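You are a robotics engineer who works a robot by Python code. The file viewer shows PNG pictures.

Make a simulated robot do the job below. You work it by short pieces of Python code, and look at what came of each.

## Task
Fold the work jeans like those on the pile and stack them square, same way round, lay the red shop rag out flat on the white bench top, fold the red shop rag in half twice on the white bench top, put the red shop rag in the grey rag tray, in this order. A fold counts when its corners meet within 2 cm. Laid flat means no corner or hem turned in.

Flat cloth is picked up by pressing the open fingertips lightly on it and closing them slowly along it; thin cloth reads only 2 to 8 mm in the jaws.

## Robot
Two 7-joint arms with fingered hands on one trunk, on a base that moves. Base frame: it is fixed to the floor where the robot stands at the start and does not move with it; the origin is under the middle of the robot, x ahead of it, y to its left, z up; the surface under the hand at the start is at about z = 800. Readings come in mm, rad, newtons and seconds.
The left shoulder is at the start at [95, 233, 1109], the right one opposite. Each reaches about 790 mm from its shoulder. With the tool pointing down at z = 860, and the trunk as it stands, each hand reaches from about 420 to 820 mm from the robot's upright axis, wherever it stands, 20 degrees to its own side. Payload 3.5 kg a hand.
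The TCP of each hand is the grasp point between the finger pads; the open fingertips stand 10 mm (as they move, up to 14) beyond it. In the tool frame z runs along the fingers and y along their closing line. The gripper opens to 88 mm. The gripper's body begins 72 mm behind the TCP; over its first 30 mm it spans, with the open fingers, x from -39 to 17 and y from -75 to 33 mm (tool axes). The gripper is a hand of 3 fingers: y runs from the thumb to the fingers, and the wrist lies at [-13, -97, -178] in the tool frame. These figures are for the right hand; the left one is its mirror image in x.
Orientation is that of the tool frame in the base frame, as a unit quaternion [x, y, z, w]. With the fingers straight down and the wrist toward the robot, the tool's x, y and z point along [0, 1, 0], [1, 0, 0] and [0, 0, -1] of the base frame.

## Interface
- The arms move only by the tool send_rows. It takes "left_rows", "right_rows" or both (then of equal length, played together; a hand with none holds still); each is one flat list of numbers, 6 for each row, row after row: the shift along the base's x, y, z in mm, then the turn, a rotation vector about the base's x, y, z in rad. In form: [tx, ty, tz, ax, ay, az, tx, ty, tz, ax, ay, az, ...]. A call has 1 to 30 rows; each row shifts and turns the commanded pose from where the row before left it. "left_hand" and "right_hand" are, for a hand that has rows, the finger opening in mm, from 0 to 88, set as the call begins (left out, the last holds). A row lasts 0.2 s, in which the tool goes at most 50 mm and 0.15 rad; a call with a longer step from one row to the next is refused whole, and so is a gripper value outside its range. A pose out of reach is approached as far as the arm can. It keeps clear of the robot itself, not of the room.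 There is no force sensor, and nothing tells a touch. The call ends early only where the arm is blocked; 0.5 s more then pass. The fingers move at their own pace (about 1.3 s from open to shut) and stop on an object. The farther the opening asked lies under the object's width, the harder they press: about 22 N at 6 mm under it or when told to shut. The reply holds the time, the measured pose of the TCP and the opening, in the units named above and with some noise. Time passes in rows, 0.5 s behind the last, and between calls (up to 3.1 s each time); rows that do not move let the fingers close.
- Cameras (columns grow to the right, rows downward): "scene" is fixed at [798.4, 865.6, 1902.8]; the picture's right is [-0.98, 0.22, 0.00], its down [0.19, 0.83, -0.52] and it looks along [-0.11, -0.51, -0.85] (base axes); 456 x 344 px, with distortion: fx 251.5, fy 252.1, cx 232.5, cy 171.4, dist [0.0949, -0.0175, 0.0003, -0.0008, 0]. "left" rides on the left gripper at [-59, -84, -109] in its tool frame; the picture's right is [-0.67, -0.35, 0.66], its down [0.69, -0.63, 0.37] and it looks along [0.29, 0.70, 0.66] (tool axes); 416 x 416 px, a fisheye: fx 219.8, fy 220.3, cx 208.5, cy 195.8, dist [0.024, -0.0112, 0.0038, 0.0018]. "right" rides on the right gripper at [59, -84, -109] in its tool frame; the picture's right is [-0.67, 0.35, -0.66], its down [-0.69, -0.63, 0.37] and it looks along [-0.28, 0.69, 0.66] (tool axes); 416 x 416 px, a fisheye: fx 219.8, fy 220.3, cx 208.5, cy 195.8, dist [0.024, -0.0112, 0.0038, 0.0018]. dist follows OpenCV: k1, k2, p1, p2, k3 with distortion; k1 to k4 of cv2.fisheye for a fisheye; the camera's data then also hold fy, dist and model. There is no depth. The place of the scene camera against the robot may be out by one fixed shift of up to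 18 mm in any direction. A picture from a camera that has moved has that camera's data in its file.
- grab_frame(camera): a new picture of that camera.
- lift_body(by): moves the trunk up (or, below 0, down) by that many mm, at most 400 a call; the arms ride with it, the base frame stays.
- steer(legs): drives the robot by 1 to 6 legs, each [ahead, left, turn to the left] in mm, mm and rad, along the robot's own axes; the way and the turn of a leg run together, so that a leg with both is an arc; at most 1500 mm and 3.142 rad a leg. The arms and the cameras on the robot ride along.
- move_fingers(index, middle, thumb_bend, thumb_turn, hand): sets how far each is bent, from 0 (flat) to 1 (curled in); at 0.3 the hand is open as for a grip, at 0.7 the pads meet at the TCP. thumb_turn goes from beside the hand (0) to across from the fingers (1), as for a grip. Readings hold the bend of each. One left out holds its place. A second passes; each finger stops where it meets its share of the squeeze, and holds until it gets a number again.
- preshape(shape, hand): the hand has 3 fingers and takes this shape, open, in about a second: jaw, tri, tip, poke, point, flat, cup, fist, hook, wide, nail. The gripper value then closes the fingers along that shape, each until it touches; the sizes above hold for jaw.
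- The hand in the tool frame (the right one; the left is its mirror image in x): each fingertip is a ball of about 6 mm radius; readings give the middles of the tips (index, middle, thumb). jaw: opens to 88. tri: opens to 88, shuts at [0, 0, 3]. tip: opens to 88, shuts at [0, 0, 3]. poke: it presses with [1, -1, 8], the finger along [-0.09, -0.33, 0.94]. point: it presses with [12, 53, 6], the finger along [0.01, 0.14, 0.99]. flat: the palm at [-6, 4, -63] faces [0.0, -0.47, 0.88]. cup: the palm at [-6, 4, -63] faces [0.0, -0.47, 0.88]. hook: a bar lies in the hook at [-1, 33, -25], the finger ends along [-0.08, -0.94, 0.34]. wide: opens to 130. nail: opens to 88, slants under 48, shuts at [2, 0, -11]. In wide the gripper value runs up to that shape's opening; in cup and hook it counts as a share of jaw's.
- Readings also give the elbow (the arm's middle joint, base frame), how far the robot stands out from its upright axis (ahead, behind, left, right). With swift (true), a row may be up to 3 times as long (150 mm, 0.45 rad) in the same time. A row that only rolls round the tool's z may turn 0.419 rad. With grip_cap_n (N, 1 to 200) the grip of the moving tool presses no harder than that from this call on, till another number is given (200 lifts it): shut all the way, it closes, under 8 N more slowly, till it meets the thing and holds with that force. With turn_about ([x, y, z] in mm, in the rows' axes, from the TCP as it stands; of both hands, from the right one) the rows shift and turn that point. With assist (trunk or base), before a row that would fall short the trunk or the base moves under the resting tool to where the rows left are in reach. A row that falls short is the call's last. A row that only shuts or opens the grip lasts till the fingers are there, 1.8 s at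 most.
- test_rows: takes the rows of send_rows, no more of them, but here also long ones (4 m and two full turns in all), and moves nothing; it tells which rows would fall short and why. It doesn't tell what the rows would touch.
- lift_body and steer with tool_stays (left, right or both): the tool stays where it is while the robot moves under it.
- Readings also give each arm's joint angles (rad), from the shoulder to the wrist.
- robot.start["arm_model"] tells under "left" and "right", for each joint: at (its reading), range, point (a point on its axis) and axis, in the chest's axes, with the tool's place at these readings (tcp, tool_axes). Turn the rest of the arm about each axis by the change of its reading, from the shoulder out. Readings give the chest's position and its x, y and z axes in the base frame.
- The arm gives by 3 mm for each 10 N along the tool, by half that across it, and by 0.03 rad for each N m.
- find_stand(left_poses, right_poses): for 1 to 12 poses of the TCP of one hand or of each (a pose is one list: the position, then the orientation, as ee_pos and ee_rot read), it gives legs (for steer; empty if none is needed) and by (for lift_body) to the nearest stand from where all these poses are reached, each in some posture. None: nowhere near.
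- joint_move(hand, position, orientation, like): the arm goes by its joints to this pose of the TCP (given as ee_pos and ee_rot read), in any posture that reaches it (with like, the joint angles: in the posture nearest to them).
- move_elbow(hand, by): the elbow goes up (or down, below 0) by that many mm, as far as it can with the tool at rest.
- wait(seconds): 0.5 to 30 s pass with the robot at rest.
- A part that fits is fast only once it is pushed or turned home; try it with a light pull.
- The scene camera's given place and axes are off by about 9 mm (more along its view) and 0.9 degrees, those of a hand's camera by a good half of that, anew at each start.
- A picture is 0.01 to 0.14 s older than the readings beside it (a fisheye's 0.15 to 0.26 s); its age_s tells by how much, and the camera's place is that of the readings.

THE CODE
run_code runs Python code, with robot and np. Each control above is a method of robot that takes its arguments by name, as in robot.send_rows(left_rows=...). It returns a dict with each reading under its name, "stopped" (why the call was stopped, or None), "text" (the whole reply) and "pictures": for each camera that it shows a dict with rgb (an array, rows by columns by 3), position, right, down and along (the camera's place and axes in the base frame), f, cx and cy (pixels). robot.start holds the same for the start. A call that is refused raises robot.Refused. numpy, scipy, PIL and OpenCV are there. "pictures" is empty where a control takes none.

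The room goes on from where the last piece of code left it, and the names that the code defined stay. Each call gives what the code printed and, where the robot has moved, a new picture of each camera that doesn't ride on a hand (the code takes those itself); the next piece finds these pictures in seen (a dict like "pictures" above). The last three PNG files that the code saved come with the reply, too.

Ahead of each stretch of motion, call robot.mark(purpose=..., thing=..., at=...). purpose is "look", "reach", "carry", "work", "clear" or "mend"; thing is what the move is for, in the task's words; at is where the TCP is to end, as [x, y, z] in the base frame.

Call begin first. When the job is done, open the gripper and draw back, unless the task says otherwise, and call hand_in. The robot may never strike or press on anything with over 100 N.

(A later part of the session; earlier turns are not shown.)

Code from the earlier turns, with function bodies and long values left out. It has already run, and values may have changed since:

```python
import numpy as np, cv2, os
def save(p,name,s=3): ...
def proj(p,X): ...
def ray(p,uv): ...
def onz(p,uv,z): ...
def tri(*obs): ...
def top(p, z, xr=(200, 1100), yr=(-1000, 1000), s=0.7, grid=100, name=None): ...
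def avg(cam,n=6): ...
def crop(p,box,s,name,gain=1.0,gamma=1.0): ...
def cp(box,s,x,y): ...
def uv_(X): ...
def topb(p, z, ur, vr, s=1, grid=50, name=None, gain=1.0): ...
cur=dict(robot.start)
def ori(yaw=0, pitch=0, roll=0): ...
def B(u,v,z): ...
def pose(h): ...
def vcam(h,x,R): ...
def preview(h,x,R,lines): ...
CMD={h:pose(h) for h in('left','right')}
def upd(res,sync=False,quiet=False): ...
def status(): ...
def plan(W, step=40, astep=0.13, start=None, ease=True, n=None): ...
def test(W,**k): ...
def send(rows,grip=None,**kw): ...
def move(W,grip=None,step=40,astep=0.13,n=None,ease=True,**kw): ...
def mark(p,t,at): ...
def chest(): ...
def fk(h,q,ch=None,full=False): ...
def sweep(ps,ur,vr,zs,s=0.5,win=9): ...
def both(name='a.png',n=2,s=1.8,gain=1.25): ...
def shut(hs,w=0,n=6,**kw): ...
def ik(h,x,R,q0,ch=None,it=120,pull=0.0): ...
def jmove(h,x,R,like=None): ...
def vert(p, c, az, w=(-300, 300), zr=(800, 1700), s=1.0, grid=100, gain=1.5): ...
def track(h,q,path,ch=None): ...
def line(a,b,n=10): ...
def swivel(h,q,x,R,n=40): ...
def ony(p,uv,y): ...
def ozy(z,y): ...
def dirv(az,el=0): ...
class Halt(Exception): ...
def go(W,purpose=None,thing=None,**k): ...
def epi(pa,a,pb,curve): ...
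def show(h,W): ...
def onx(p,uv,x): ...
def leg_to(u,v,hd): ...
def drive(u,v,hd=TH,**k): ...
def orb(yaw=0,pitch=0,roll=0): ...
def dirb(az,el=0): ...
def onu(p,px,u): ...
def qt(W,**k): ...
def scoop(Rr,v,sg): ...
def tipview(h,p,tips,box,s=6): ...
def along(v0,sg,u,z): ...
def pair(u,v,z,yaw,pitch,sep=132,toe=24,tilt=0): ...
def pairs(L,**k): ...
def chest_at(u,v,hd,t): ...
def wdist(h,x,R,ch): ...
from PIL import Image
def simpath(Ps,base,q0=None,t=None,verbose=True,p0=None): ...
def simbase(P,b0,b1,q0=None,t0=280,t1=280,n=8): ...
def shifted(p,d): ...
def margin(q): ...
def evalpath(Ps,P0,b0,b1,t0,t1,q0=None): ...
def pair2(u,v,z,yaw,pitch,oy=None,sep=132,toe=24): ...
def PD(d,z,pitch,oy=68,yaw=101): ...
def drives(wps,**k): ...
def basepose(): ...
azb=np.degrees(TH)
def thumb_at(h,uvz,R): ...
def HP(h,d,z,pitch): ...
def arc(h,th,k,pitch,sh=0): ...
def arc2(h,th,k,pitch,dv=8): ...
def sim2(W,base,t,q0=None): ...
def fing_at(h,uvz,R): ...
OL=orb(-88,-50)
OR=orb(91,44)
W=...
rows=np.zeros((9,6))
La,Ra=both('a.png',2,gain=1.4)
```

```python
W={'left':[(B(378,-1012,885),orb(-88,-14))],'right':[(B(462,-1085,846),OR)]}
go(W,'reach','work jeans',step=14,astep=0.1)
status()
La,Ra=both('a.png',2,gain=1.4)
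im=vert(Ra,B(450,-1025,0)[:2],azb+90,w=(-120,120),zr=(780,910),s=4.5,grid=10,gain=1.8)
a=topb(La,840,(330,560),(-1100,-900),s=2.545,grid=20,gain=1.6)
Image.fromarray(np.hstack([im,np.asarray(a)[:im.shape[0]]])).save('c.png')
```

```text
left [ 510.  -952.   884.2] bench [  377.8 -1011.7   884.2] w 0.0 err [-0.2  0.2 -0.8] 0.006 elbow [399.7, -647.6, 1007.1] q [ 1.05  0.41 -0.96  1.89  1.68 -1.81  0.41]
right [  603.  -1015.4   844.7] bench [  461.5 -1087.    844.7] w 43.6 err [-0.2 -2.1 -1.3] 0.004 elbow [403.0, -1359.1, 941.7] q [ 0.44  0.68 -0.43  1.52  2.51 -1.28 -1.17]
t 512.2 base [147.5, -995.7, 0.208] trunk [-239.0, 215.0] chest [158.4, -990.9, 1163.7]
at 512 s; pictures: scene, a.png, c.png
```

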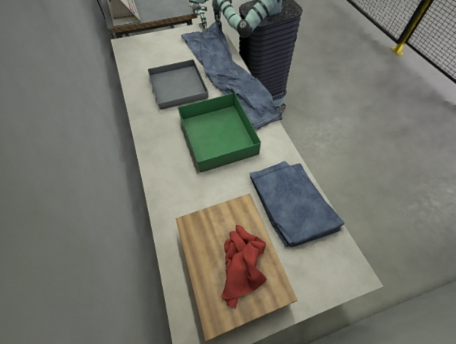

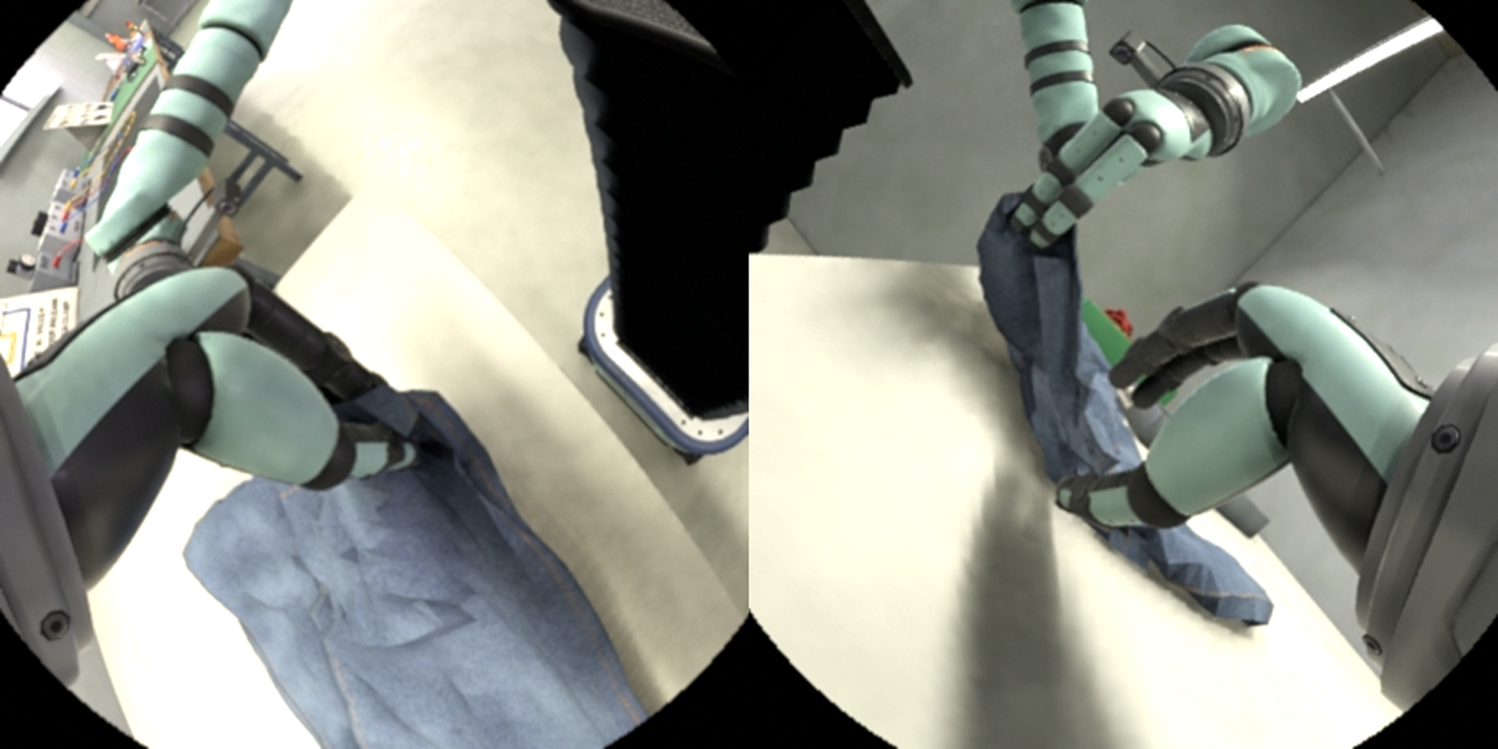

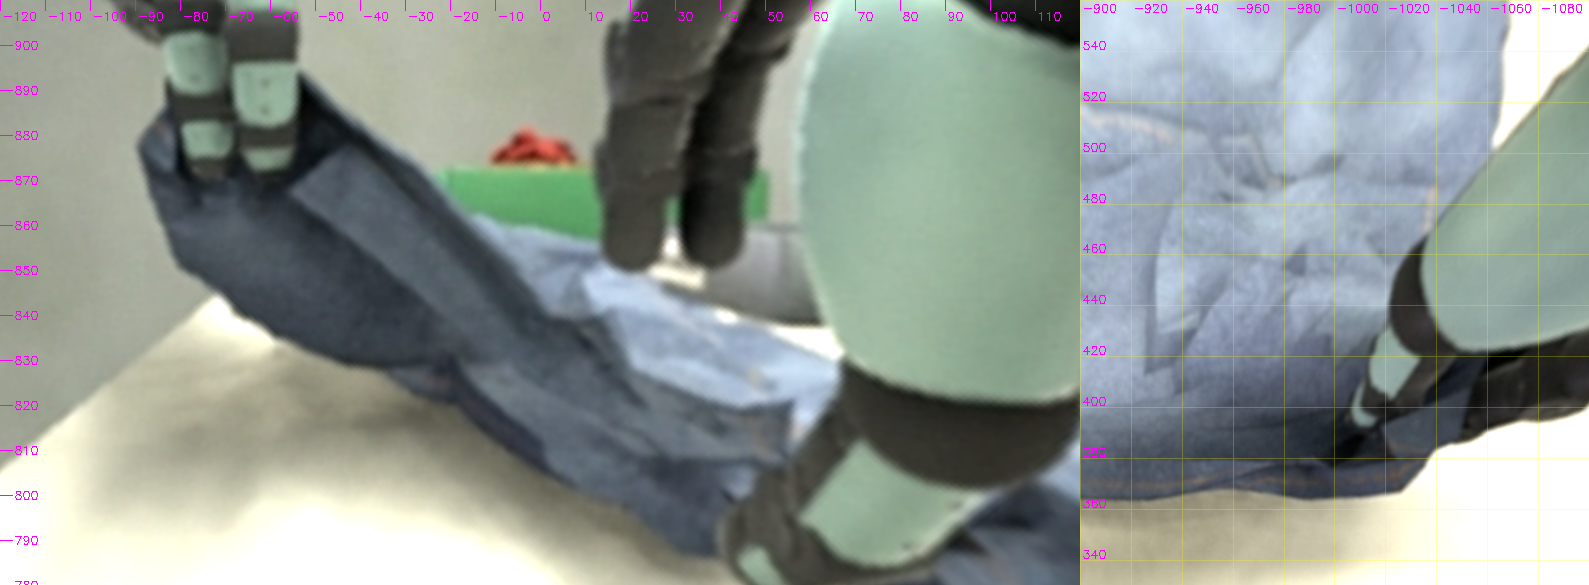

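```python
pr=[(436,-1070,822),(428,-1035,820),(428,-1006,821),(455,-1004,830),(484,-1004,835)]
go({'right':[(thumb_at('right',p,OR),OR) for p in pr]},'reach','work jeans',step=12)
La,Ra=both('a.png',2,gain=1.4)
status()
```

```text
left [ 510.  -951.7  884.6] bench [  377.9 -1011.5   884.6] w 0.0 err [-0.2  0.5 -0.4] 0.007 elbow [399.7, -647.6, 1007.1] q [ 1.05  0.41 -0.96  1.89  1.68 -1.81  0.42]
right [ 611.3 -912.1  854.3] bench [ 483.6 -985.8  854.3] w 44.0 err [-0.1 -0.2 -1.9] 0.005 elbow [432.5, -1288.7, 929.0] q [ 0.59  0.49 -0.52  1.44  2.3  -1.14 -1.1 ]
t 515.6 base [147.5, -995.7, 0.208] trunk [-239.0, 215.0] chest [158.2, -991.7, 1164.3]
at 516 s; pictures: scene, a.png
```

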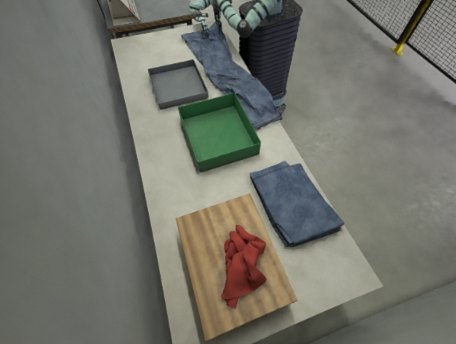

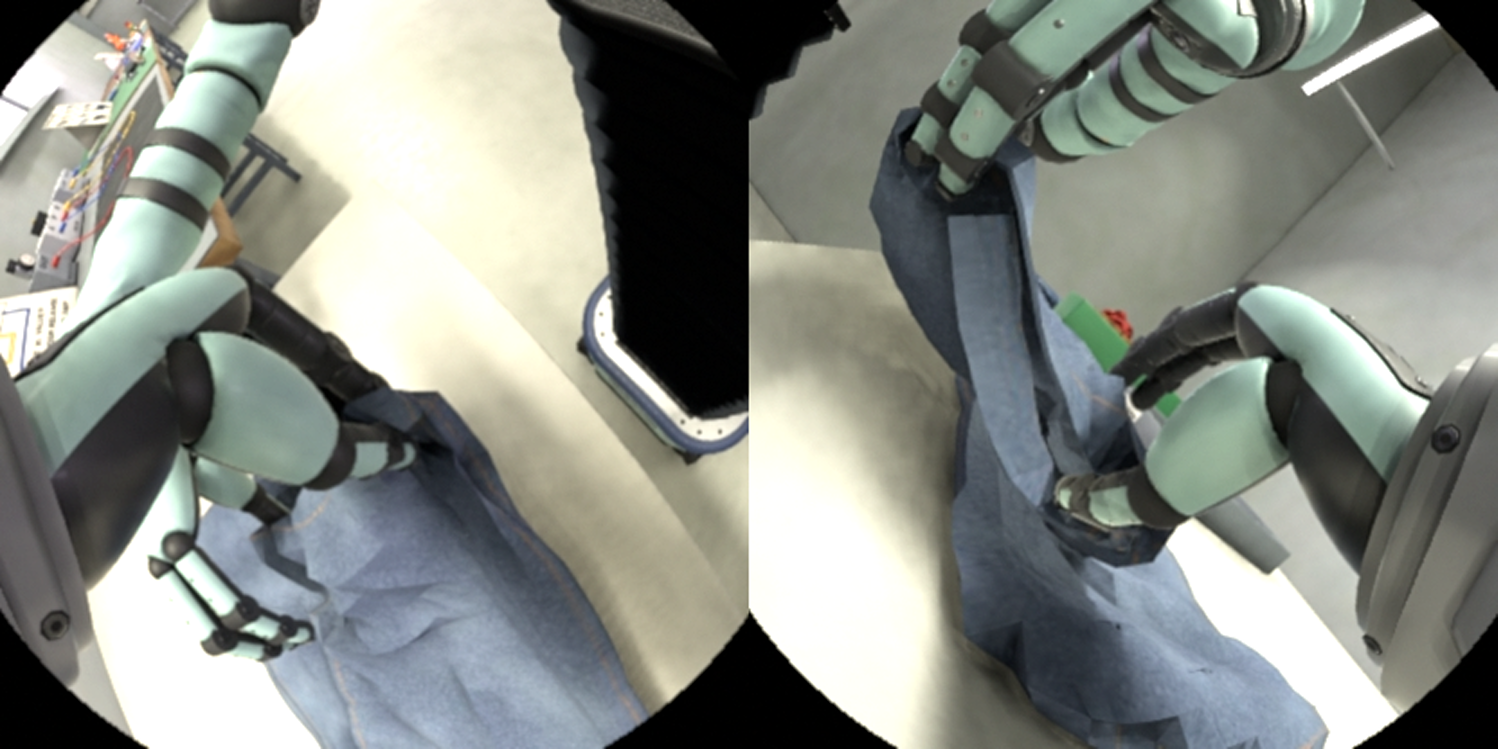

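```python
La=avg('left',3);Ra=avg('right',3)
crop(La,(100,240,230,380),7,'a.png',gain=1.7)
crop(Ra,(110,170,280,340),6,'b.png',gain=2.2)
```

```text
at 516 s; pictures: a.png, b.png
```

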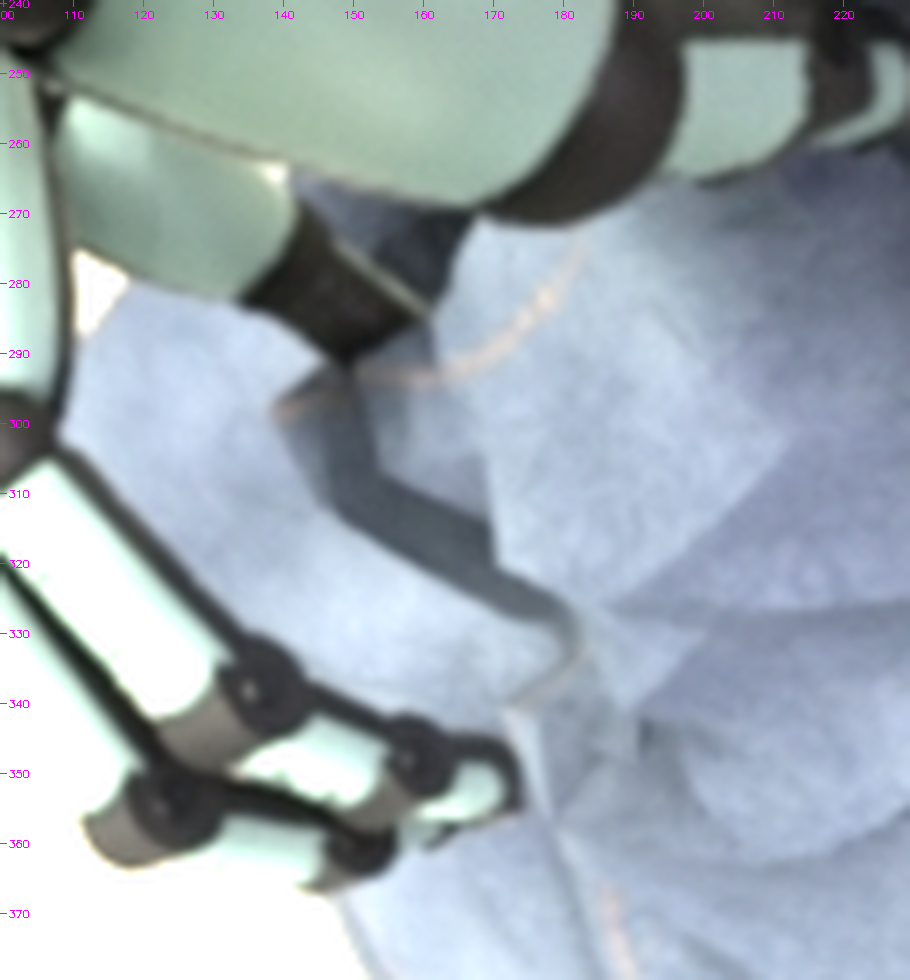

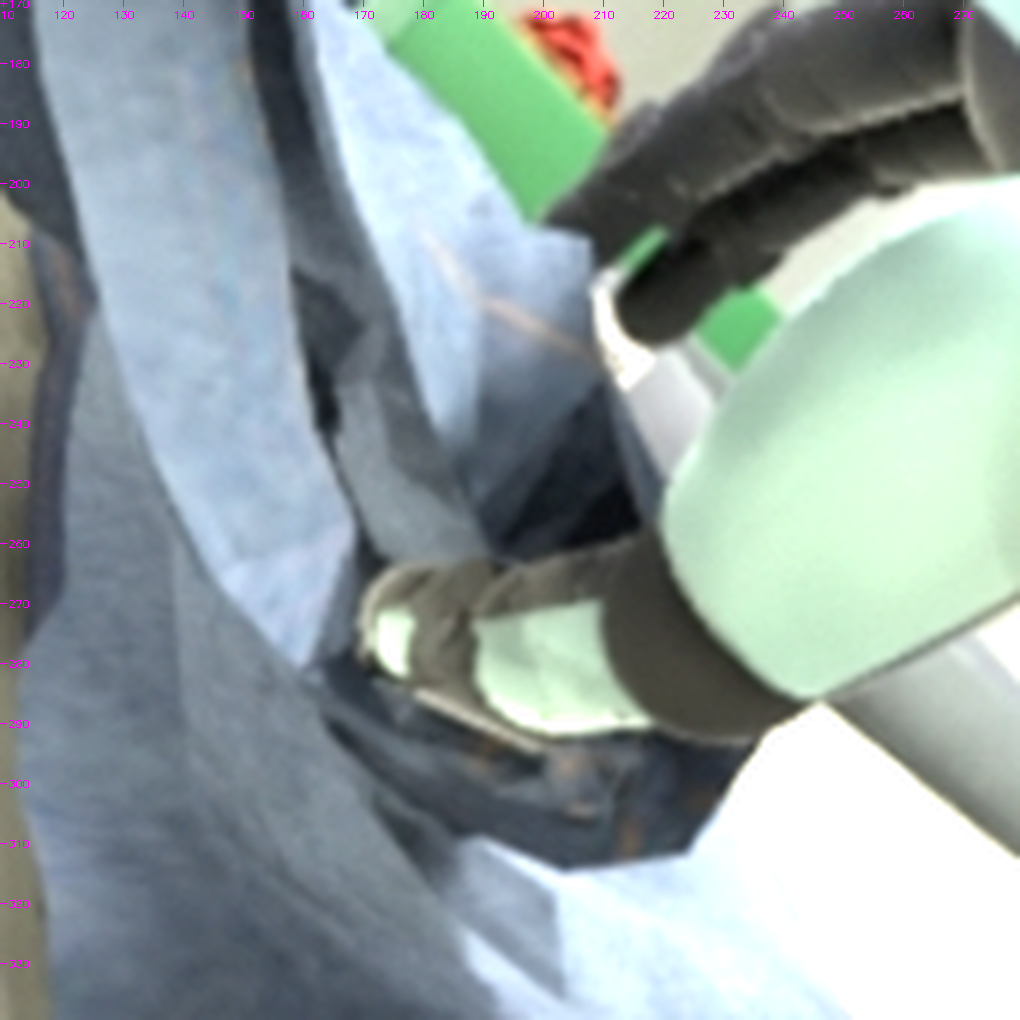

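```python
status()
La,Ra=both('h.png',4)
S=avg('scene',4)
crop(S,(150,60,456,300),3,'s.png',1.0)
```

```text
left [ 510.  -951.7  884.6] bench [  377.9 -1011.5   884.6] w 0.0 err [-0.2  0.5 -0.4] 0.007 elbow [399.7, -647.6, 1007.1] q [ 1.05  0.41 -0.96  1.89  1.68 -1.81  0.42]
right [ 611.3 -912.1  854.3] bench [ 483.6 -985.8  854.3] w 44.0 err [-0.1 -0.2 -1.9] 0.005 elbow [432.5, -1288.7, 929.0] q [ 0.59  0.49 -0.52  1.44  2.3  -1.14 -1.1 ]
t 515.6 base [147.5, -995.7, 0.208] trunk [-239.0, 215.0] chest [158.2, -991.7, 1164.3]
at 516 s; pictures: h.png, s.png
```

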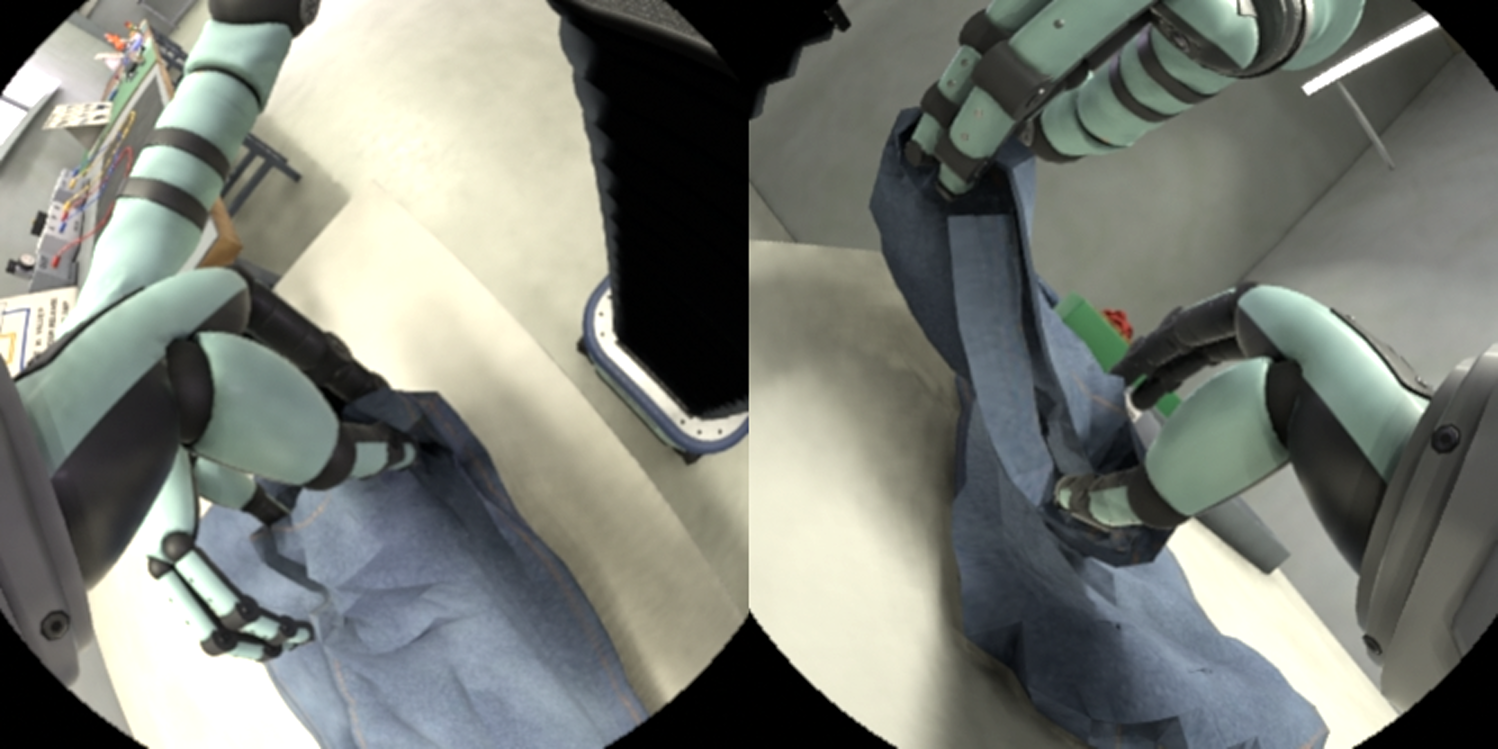

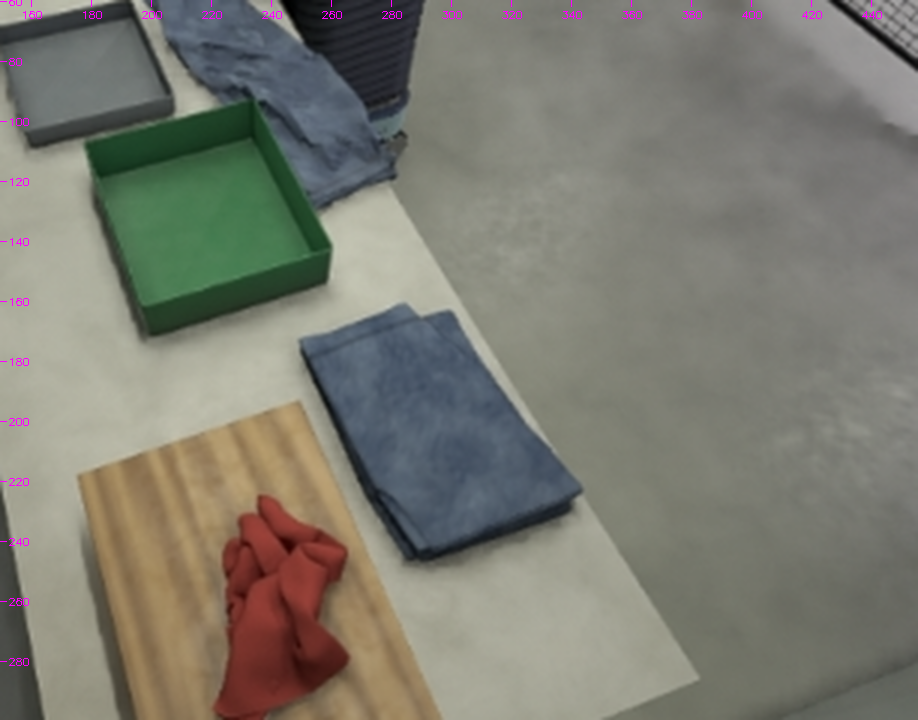

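```python
crop(Ra,(90,180,290,360),5,'r.png',1.8)
crop(La,(60,220,260,400),5,'l.png',1.3)
crop(S,(150,0,320,140),6,'s.png',1.2)
```

```text
at 516 s; pictures: r.png, l.png, s.png
```

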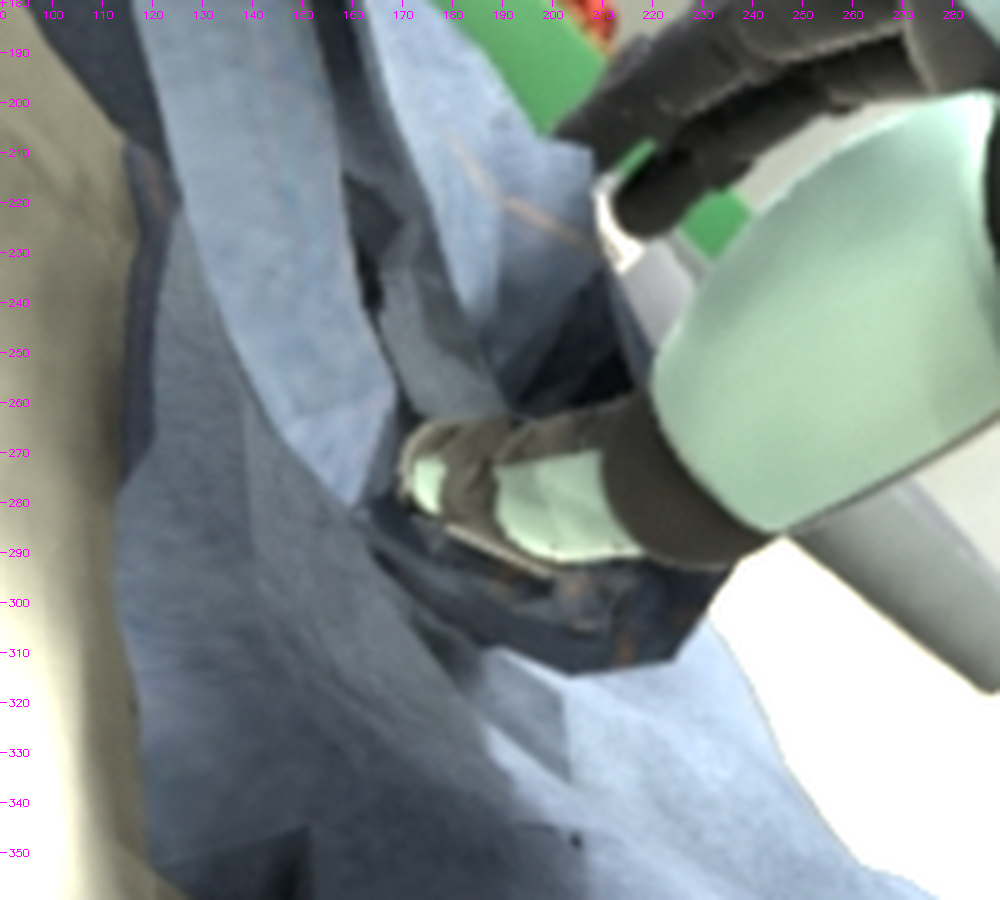

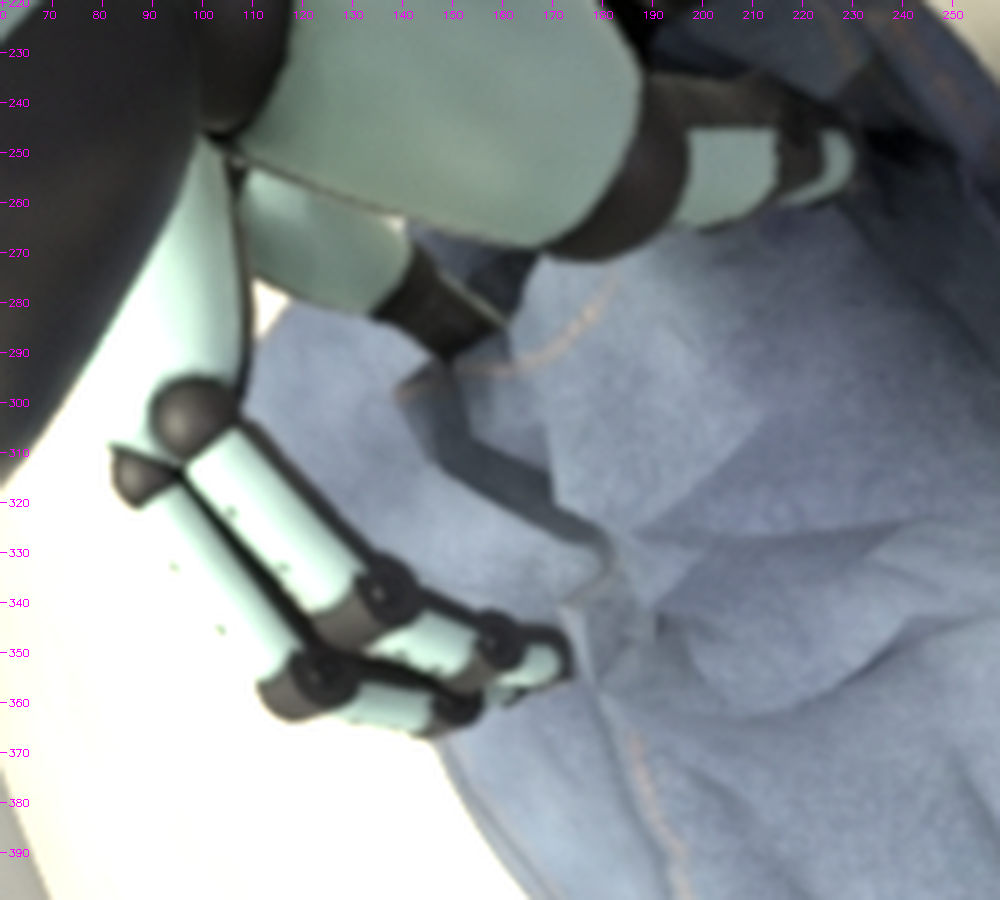

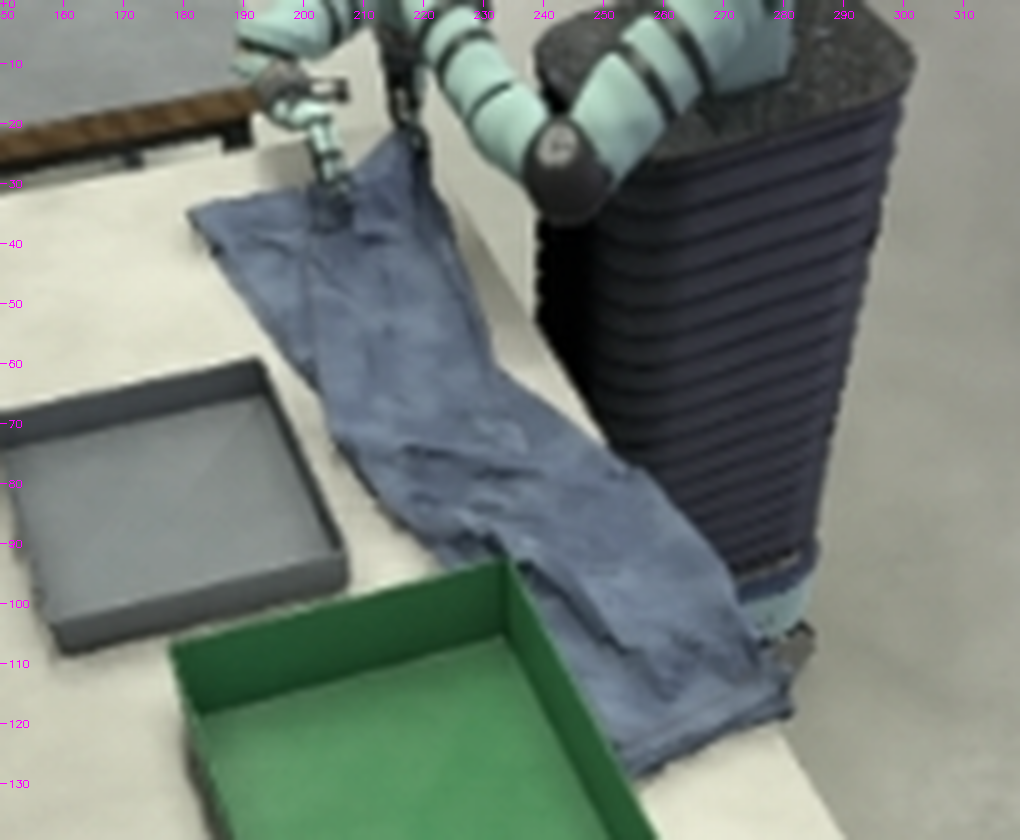

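```python
mark('reach','work jeans',CMD['right'][0])
send({'right':np.zeros((8,6))},grip={'right':0},grip_cap_n=10)
status()
La,Ra=both('h.png',3)
```

```text
left [ 510.  -951.7  884.5] bench [  377.9 -1011.5   884.5] w 0.0 err [-0.2  0.5 -0.5] 0.006 elbow [399.7, -647.6, 1007.1] q [ 1.05  0.41 -0.96  1.89  1.68 -1.81  0.42]
right [ 611.3 -912.1  854.3] bench [ 483.6 -985.8  854.3] w 0.1 err [-0.1 -0.2 -1.9] 0.004 elbow [432.5, -1288.7, 929.0] q [ 0.59  0.49 -0.52  1.44  2.3  -1.14 -1.1 ]
t 518.8 base [147.5, -995.7, 0.208] trunk [-239.0, 215.0] chest [158.2, -991.8, 1164.3]
at 519 s; pictures: scene, h.png
```

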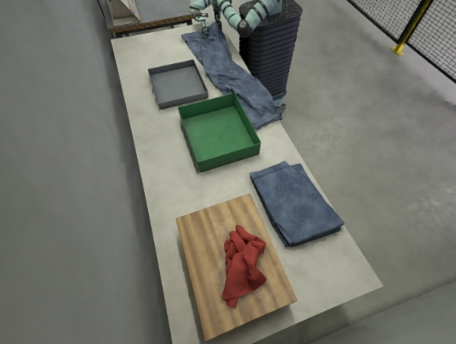

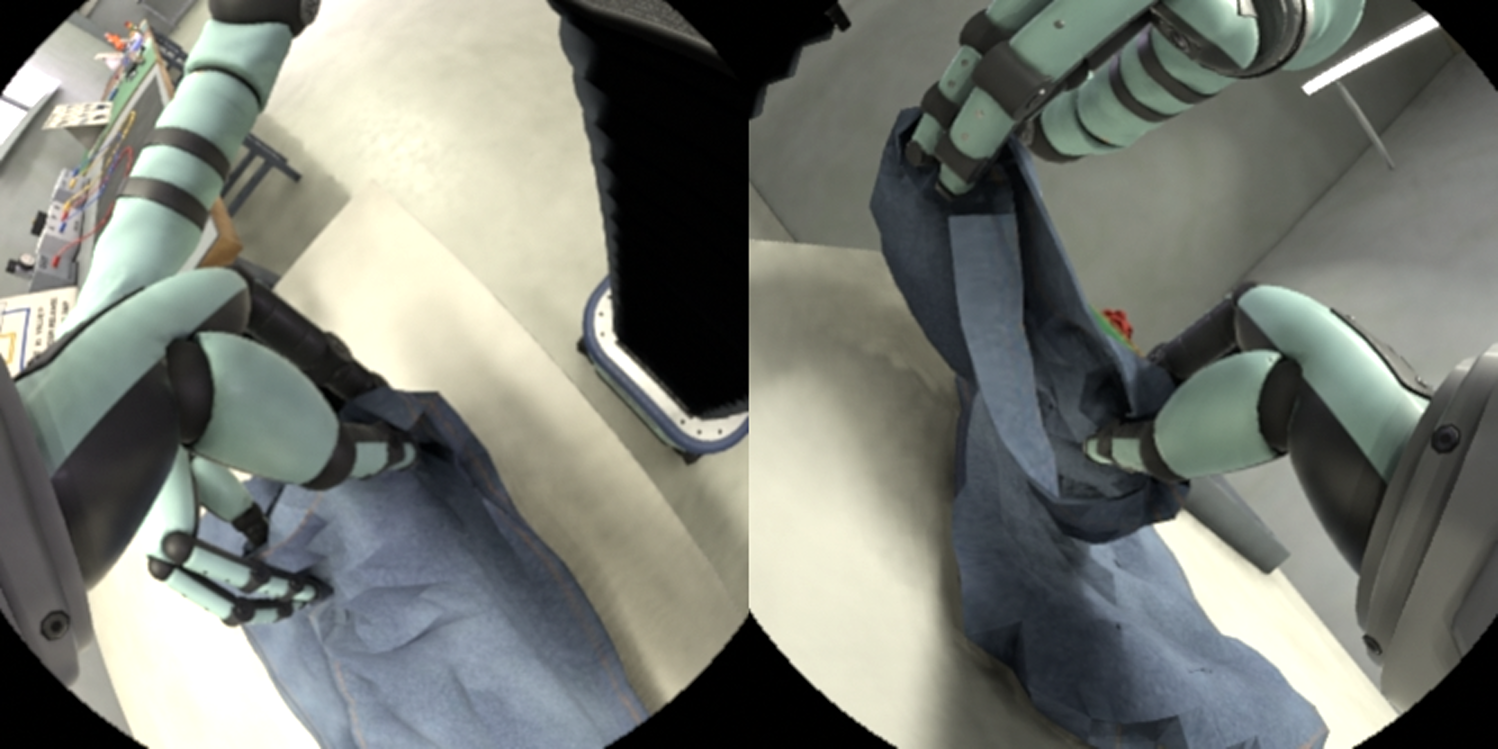

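```python
def legu(v): return 423+(-499-v)*0.236
def hem(v,z,p,sep=120,ang=13.3,du=0,yl=0,yr=0,pl=None,pr=None):
    # p>0: fingers point to the left (+v) ; p<0 to the right
    c=np.array([legu(v)+du,v]);n=np.array([np.cos(np.radians(ang)),np.sin(np.radians(ang))])
    l=c-n*sep/2;r=c+n*sep/2
    return {'left':(B(l[0],l[1],z),orb(-90+ang+yl,-p if pl is None else pl)),'right':(B(r[0],r[1],z),orb(90+ang+yr,p if pr is None else pr))}
A1=[hem(-950,1030,22,du=-45),hem(-880,1180,18,du=-15)]
A2=[hem(-780,1320,12),hem(-880,1220,15),hem(-930,1090,15),hem(-800,1100,0),hem(-640,1000,-12),hem(-510,860,-22)]
b0=basepose();t0=cur['chest'][2]-1099 if 'chest' in cur else 65
print([k for k in cur.keys()])
print(b0,t0)
q=simpath(A1,b0,t=65)
res=[]
for bv in(-660,-700,-740,-780):
  for hd in(0,8,16):
    for t in(65,160,240):
        r=evalpath(A2,A1[-1],b0,(40,bv,hd),65,t,q)
        res.append((bv,hd,t)+r[:4]);print(res[-1])
```

```text
['stopped', 'text', 't', 'left_ee_pos', 'left_ee_rot', 'left_gripper_width', 'left_shape', 'left_bend', 'left_fingertips', 'left_joint angles', 'left_elbow', 'right_ee_pos', 'right_ee_rot', 'right_gripper_width', 'right_shape', 'right_bend', 'right_fingertips', 'right_joint angles', 'right_elbow', 'trunk travel left (down, up)', 'robot x, y, heading', 'stands out', 'chest position', 'chest axes', 'pictures', 'arm_model', "left joints allow a turn about the tool's z of", "right joints allow a turn about the tool's z of", 'right hand out of reach, approached as far as the arm can', 'left hand out of reach, approached as far as the arm can', 'stopped in row 4 (right hand)', 'stopped in row 1 (right hand)', 'stopped in row 2 (right hand)', 'stopped in row 6 (right hand)', 'cut short', 'stopped in leg 1']
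(np.float64(12.8), np.float64(-1006.5), np.float64(4.217522138721123)) 65
left [ 426. -964. 1030.] [ 1.46  0.6  -0.91  1.8   2.16 -2.    0.69] 0 0.0 wd 409 elb [ 350. -678. 1142.]
left [ 440. -894. 1180.] [ 1.7   0.85 -0.79  1.67  2.59 -2.15  0.63] 0 0.0 wd 435 elb [ 327. -633. 1238.]
right [ 543. -936. 1030.] [ 1.31  0.52 -0.75  1.2   2.38 -1.45 -0.57] 0 0.0 wd 516 elb [  387. -1277.  1095.]
right [ 556. -866. 1180.] [ 1.79  0.32 -0.77  0.7   2.53 -1.67 -0.43] 0 0.0 wd 570 elb [  392. -1175.  1220.]
(-660, 0, 65, 73, 0.02, 598, 1044)
(-660, 0, 160, 25, 0.02, 610, 1059)
(-660, 0, 240, 64, 0.02, 649, 1126)
(-660, 8, 65, 1053, 0.02, 624, 1024)
(-660, 8, 160, 1165, 0.02, 632, 1101)
(-660, 8, 240, 93, 0.02, 641, 1123)
(-660, 16, 65, 150, 0.02, 647, 889)
(-660, 16, 160, 158, 0.02, 653, 1054)
(-660, 16, 240, 1183, 0.02, 662, 1202)
(-700, 0, 65, 28, 0.02, 586, 993)
(-700, 0, 160, 59, 0.02, 635, 1062)
(-700, 0, 240, 103, 0.02, 673, 1117)
(-700, 8, 65, 41, 0.02, 594, 1014)
(-700, 8, 160, 51, 0.02, 609, 1105)
(-700, 8, 240, 76, 0.02, 649, 1143)
(-700, 16, 65, 173, 0.02, 619, 893)
(-700, 16, 160, 1131, 0.02, 625, 1133)
(-700, 16, 240, 1105, 0.02, 634, 1213)
(-740, 0, 65, 94, 0.02, 615, 974)
(-740, 0, 160, 121, 0.02, 662, 1055)
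(-740, 0, 240, 146, 0.13, 698, 1113)
(-740, 8, 65, 6, 0.02, 586, 964)
(-740, 8, 160, 50, 0.06, 637, 1040)
(-740, 8, 240, 97, 0.02, 675, 1107)
(-740, 16, 65, 24, 0.02, 591, 993)
(-740, 16, 160, 76, 0.02, 610, 1099)
(-740, 16, 240, 102, 0.02, 650, 1144)
(-780, 0, 65, 85, 0.02, 645, 963)
(-780, 0, 160, 148, 0.1, 690, 1051)
(-780, 0, 240, 188, 0.12, 725, 1112)
(-780, 8, 65, 57, 0.02, 617, 954)
(-780, 8, 160, 102, 0.02, 665, 1038)
(-780, 8, 240, 129, 0.15, 702, 1102)
(-780, 16, 65, 1, 0.02, 587, 951)
(-780, 16, 160, 48, 0.08, 639, 1032)
(-780, 16, 240, 86, 0.02, 677, 1111)
at 519 s; pictures: none, as the robot has not moved
```

```python
def hem(v,z,p,sep=120,ang=13.3,du=0,yl=0,yr=0,pl=None,pr=None,rl=0,rr=0):
    c=np.array([legu(v)+du,v]);n=np.array([np.cos(np.radians(ang)),np.sin(np.radians(ang))])
    l=c-n*sep/2;r=c+n*sep/2
    return {'left':(B(l[0],l[1],z),orb(-90+ang+yl,-p if pl is None else pl,rl)),'right':(B(r[0],r[1],z),orb(90+ang+yr,p if pr is None else pr,-rr))}
A1=[hem(-975,1000,22,du=-50,rr=8,rl=4)]
q=simpath(A1,b0,t=65)
def A2f(rr,rl,yy=0): 
    k=dict(rr=rr,rl=rl,yl=yy,yr=yy)
    return [hem(-880,1170,18,du=-10,**k),hem(-755,1325,12,**k),hem(-850,1200,15,**k),hem(-925,1070,15,**k),hem(-790,1075,0,**k),hem(-640,990,-12,**k),hem(-510,860,-22,**k)]
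for bv,hd in[(-780,16),(-760,12),(-740,8),(-780,10),(-800,16),(-740,4)]:
  for t in(65,110):
    for rr,rl,yy in[(12,6,0),(12,6,-10)]:
        r=evalpath(A2f(rr,rl,yy),A1[-1],b0,(40,bv,hd),65,t,q)
        print((bv,hd,t,rr,rl,yy)+r[:4])
```

```text
left [ 427. -989. 1000.] [ 1.42  0.51 -0.94  1.8   1.99 -1.98  0.72] 0 0.0 wd 408 elb [ 353. -700. 1119.]
right [ 544. -961. 1000.] [ 1.18  0.58 -0.71  1.34  2.27 -1.37 -0.7 ] 0 0.0 wd 494 elb [  372. -1308.  1066.]
(-780, 16, 65, 12, 6, 0, 19, 0.02, 572, 962)
(-780, 16, 65, 12, 6, -10, 19, 0.02, 572, 953)
(-780, 16, 110, 12, 6, 0, 47, 0.02, 580, 1041)
(-780, 16, 110, 12, 6, -10, 47, 0.02, 581, 1027)
(-760, 12, 65, 12, 6, 0, 20, 0.02, 576, 964)
(-760, 12, 65, 12, 6, -10, 20, 0.02, 576, 950)
(-760, 12, 110, 12, 6, 0, 51, 0.02, 583, 1052)
(-760, 12, 110, 12, 6, -10, 51, 0.02, 583, 1032)
(-740, 8, 65, 12, 6, 0, 22, 0.02, 580, 969)
(-740, 8, 65, 12, 6, -10, 22, 0.02, 580, 950)
(-740, 8, 110, 12, 6, 0, 59, 0.02, 587, 1068)
(-740, 8, 110, 12, 6, -10, 59, 0.02, 587, 1040)
(-780, 10, 65, 12, 6, 0, 1, 0.09, 579, 908)
(-780, 10, 65, 12, 6, -10, 1, 0.09, 580, 909)
(-780, 10, 110, 12, 6, 0, 9, 0.02, 601, 959)
(-780, 10, 110, 12, 6, -10, 12, 0.02, 602, 957)
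(-800, 16, 65, 12, 6, 0, 1, 0.03, 574, 909)
(-800, 16, 65, 12, 6, -10, 0, 0.03, 575, 914)
(-800, 16, 110, 12, 6, 0, 9, 0.02, 596, 985)
(-800, 16, 110, 12, 6, -10, 9, 0.02, 598, 983)
(-740, 4, 65, 12, 6, 0, 1, 0.06, 569, 909)
(-740, 4, 65, 12, 6, -10, 1, 0.06, 569, 904)
(-740, 4, 110, 12, 6, 0, 21, 0.02, 590, 987)
(-740, 4, 110, 12, 6, -10, 29, 0.02, 591, 972)
at 519 s; pictures: none, as the robot has not moved
```

```python
b1=(40,-745,4)
q1=simbase(A1[-1],b0,b1,q,65,65)
q2=simpath(A2f(12,6),b1,q0=q1,t=65)
print(cur['stands out'])
```

```text
base-> left [ 1.8  -0.32 -0.93  0.79  1.75 -1.78  0.54] 0 0.0 wd 564 elb [ 328. -697. 1161.] wr [ 420. -966. 1201.]
 base-> right [ 0.84  1.11 -0.47  1.45  2.77 -1.74 -0.89] 0 0.0 wd 476 elb [  305. -1203.  1083.] wr [  574. -1115.  1129.]
left [ 444. -894. 1170.] [ 1.94  0.08 -0.79  1.18  2.14 -2.12  0.79] 0 0.0 wd 520 elb [ 371. -608. 1243.]
left [ 425. -769. 1325.] [ 2.11  0.5  -0.69  1.31  2.62 -2.31  0.88] 0 0.0 wd 503 elb [ 356. -503. 1331.]
left [ 447. -864. 1200.] [ 1.93  0.19 -0.74  1.28  2.21 -2.15  0.82] 0 0.0 wd 506 elb [ 378. -577. 1251.]
left [ 465. -939. 1070.] [ 1.75 -0.09 -0.81  1.1   1.78 -1.9   0.6 ] 0 0.0 wd 530 elb [ 366. -636. 1170.]
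left [ 433. -804. 1075.] [ 1.37  0.37 -0.7   1.92  1.8  -1.88  0.75] 0 0.0 wd 379 elb [ 382. -471. 1097.]
left [ 398. -654.  990.] [ 0.66  0.67 -0.35  2.34  1.77 -1.7   0.28] 0 0.0 wd 276 elb [ 243. -334.  969.]
left [ 367. -524.  860.] [ 0.01  0.62  0.04  2.12  2.01 -1.59 -0.64] 0 0.0 wd 337 elb [  57. -326.  914.]
right [ 561. -866. 1170.] [ 1.34  1.05 -0.57  1.46  2.72 -1.72 -0.52] 1 0.0 wd 474 elb [  369. -1153.  1170.]
right [ 542. -741. 1325.] [ 1.92  0.77 -0.77  1.1   2.71 -1.85 -0.2 ] 0 0.0 wd 529 elb [  399. -1032.  1294.]
right [ 564. -836. 1200.] [ 1.48  0.99 -0.64  1.4   2.69 -1.74 -0.43] 0 0.0 wd 483 elb [  385. -1127.  1196.]
right [ 582. -911. 1070.] [ 1.13  1.05 -0.56  1.42  2.64 -1.72 -0.73] 0 0.0 wd 480 elb [  351. -1170.  1124.]
right [ 550. -776. 1075.] [ 1.39  0.86 -0.8   1.64  2.24 -1.56 -0.31] 0 0.0 wd 440 elb [  399. -1101.  1154.]
right [ 515. -626.  990.] [ 1.53  0.42 -1.08  1.48  1.85 -1.48 -0.02] 0 0.0 wd 471 elb [ 425. -963. 1142.]
right [ 484. -496.  860.] [ 1.57 -0.23 -1.24  0.68  1.62 -1.32 -0.18] 0 0.0 wd 573 elb [ 350. -788. 1101.]
[526.0, 256.0, 346.0, 426.0]
at 519 s; pictures: none, as the robot has not moved
```

```python
go(pairs(A1) if False else {h:[P[h] for P in A1] for h in('left','right')},'work','work jeans',step=30,grip_cap_n=10)
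status()
La,Ra=both('h.png',2)
S=avg('scene',3);crop(S,(150,0,320,140),6,'s.png',1.2)
```

```text
left [ 556.3 -922.   997.6] bench [ 427.7 -988.2  997.6] w 0.0 err [ 0.7  0.7 -2.4] 0.006 elbow [447.2, -645.1, 1121.6] q [ 1.42  0.5  -0.95  1.82  1.99 -1.99  0.74]
right [ 666.9 -879.6  999.9] bench [ 543.  -961.   999.9] w 0.1 err [-0.7  0.1 -0.1] 0.006 elbow [542.9, -1248.8, 1063.6] q [ 1.16  0.6  -0.69  1.38  2.26 -1.37 -0.68]
t 521.4 base [147.6, -995.7, 0.208] trunk [-239.0, 215.0] chest [159.7, -989.0, 1162.0]
at 522 s; pictures: scene, h.png, s.png
```

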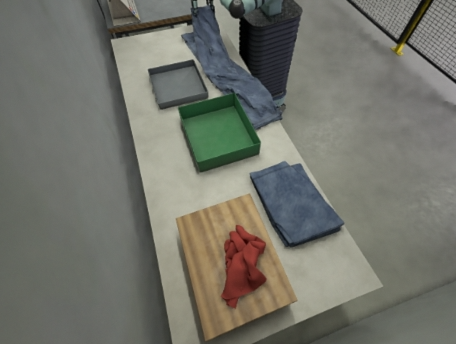

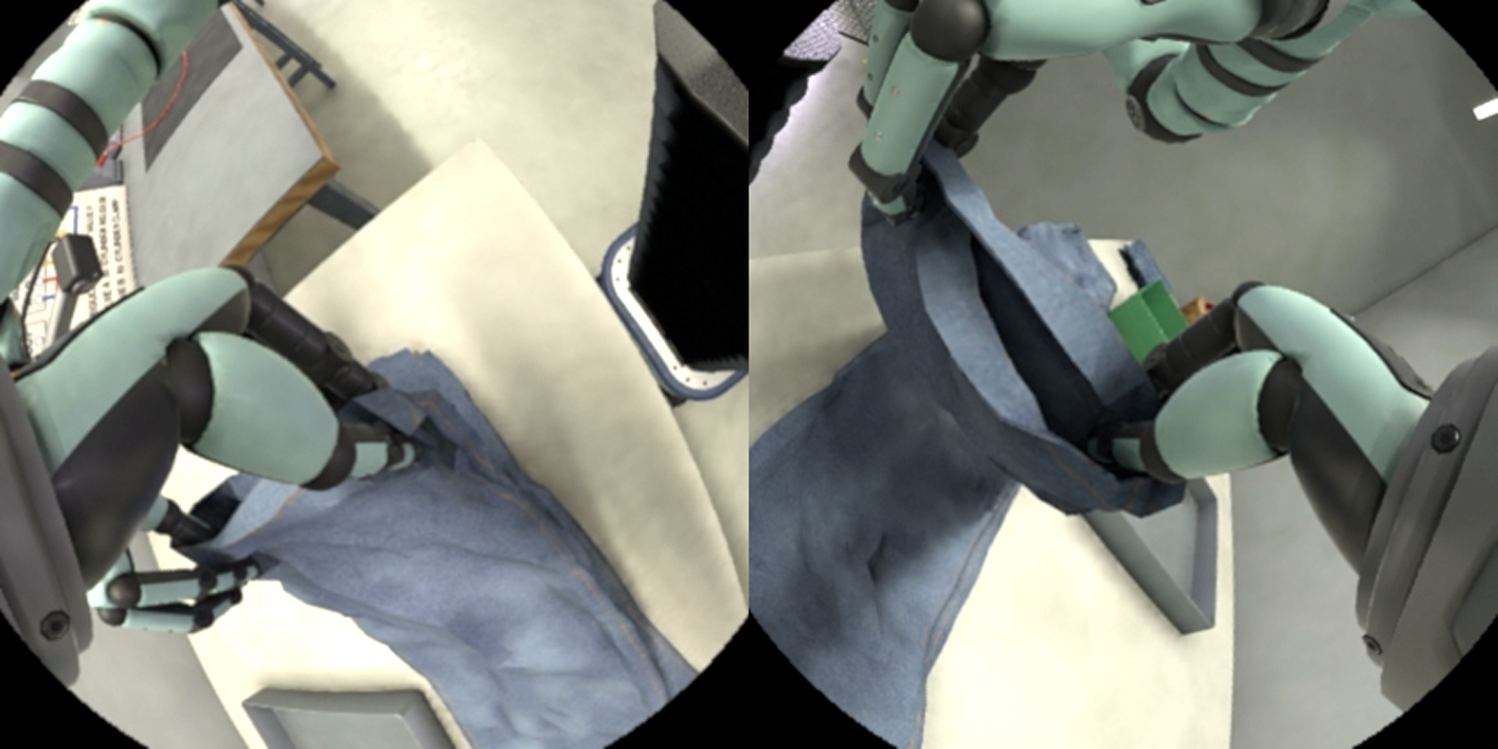

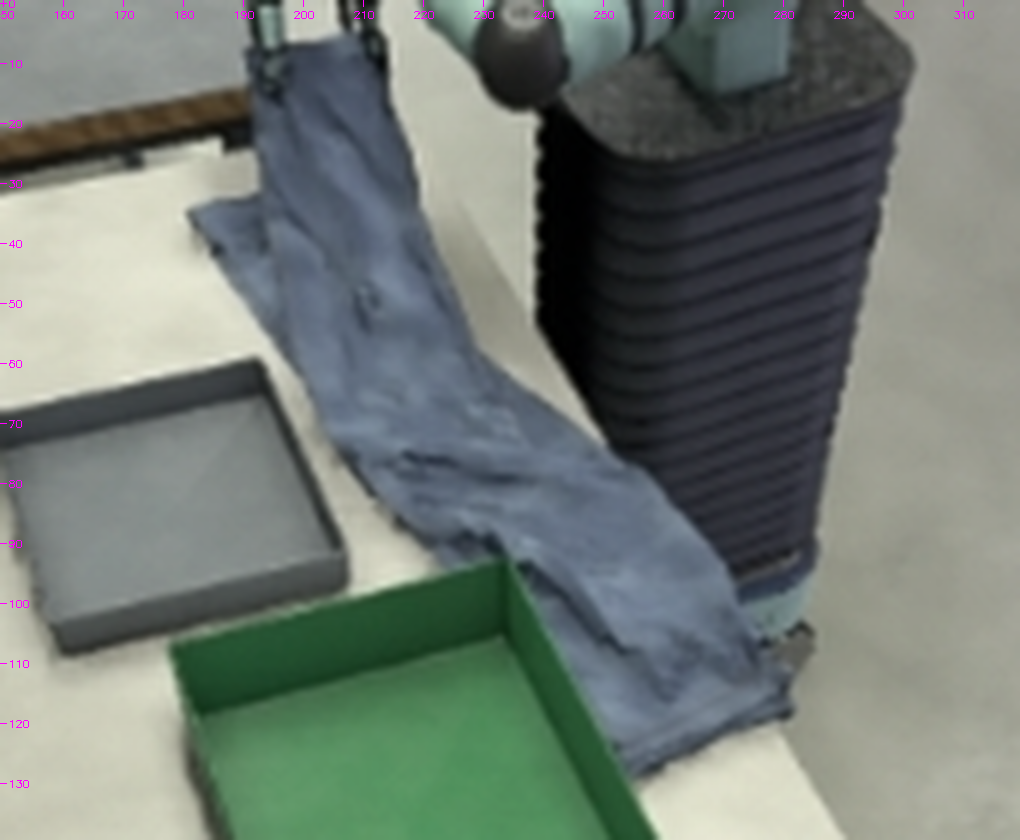

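```python
mark('work','work jeans',CMD['left'][0])
r=drives([(40,-745,4)],tool_stays='both');status()
```

```text
base at [  34. -794.] hd 4.4 ['cut short: leg 1']
left [ 556.4 -918.1  998.7] bench [ 428.4 -984.4  998.7] w 0.0 err [0. 0. 0.] 0.0 elbow [447.7, -631.6, 1149.7] q [ 1.69 -0.11 -1.    1.15  1.82 -1.86  0.7 ]
right [ 666.7 -874.2  999.2] bench [ 543.6 -955.6  999.2] w 0.1 err [0. 0. 0.] 0.0 elbow [483.0, -1180.2, 1076.5] q [ 0.89  1.03 -0.5   1.53  2.65 -1.62 -0.83]
t 526.1 base [139.8, -782.3, 0.211] trunk [-239.0, 215.0] chest [153.0, -782.1, 1161.6]
at 526 s; pictures: scene
```

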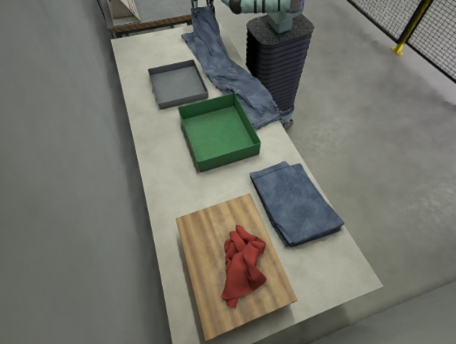

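```python
def WW(Ps): return {h:[P[h] for P in Ps] for h in Ps[0]}
A=A2f(12,6)
go(WW(A[:2]),'work','work jeans',step=30,grip_cap_n=10)
status()
La,Ra=both('h.png',2)
S=avg('scene',3);crop(S,(150,0,320,140),6,'s.png',1.2)
```

```text
left [ 526.5 -705.6 1325.1] bench [ 427.2 -769.8 1325.1] w 0.0 err [ 2.3 -0.7  0.1] 0.004 elbow [400.5, -448.9, 1343.1] q [ 2.1   0.68 -0.79  1.41  2.71 -2.21  0.77]
right [ 635.7 -661.1 1326. ] bench [ 541.4 -740.3 1326. ] w 0.1 err [-0.5  0.8  1. ] 0.004 elbow [535.4, -973.8, 1295.4] q [ 1.94  0.61 -0.7   1.01  2.59 -1.85 -0.18]
t 530.0 base [139.8, -782.5, 0.211] trunk [-239.0, 215.0] chest [151.3, -781.3, 1166.4]
at 531 s; pictures: scene, h.png, s.png
```

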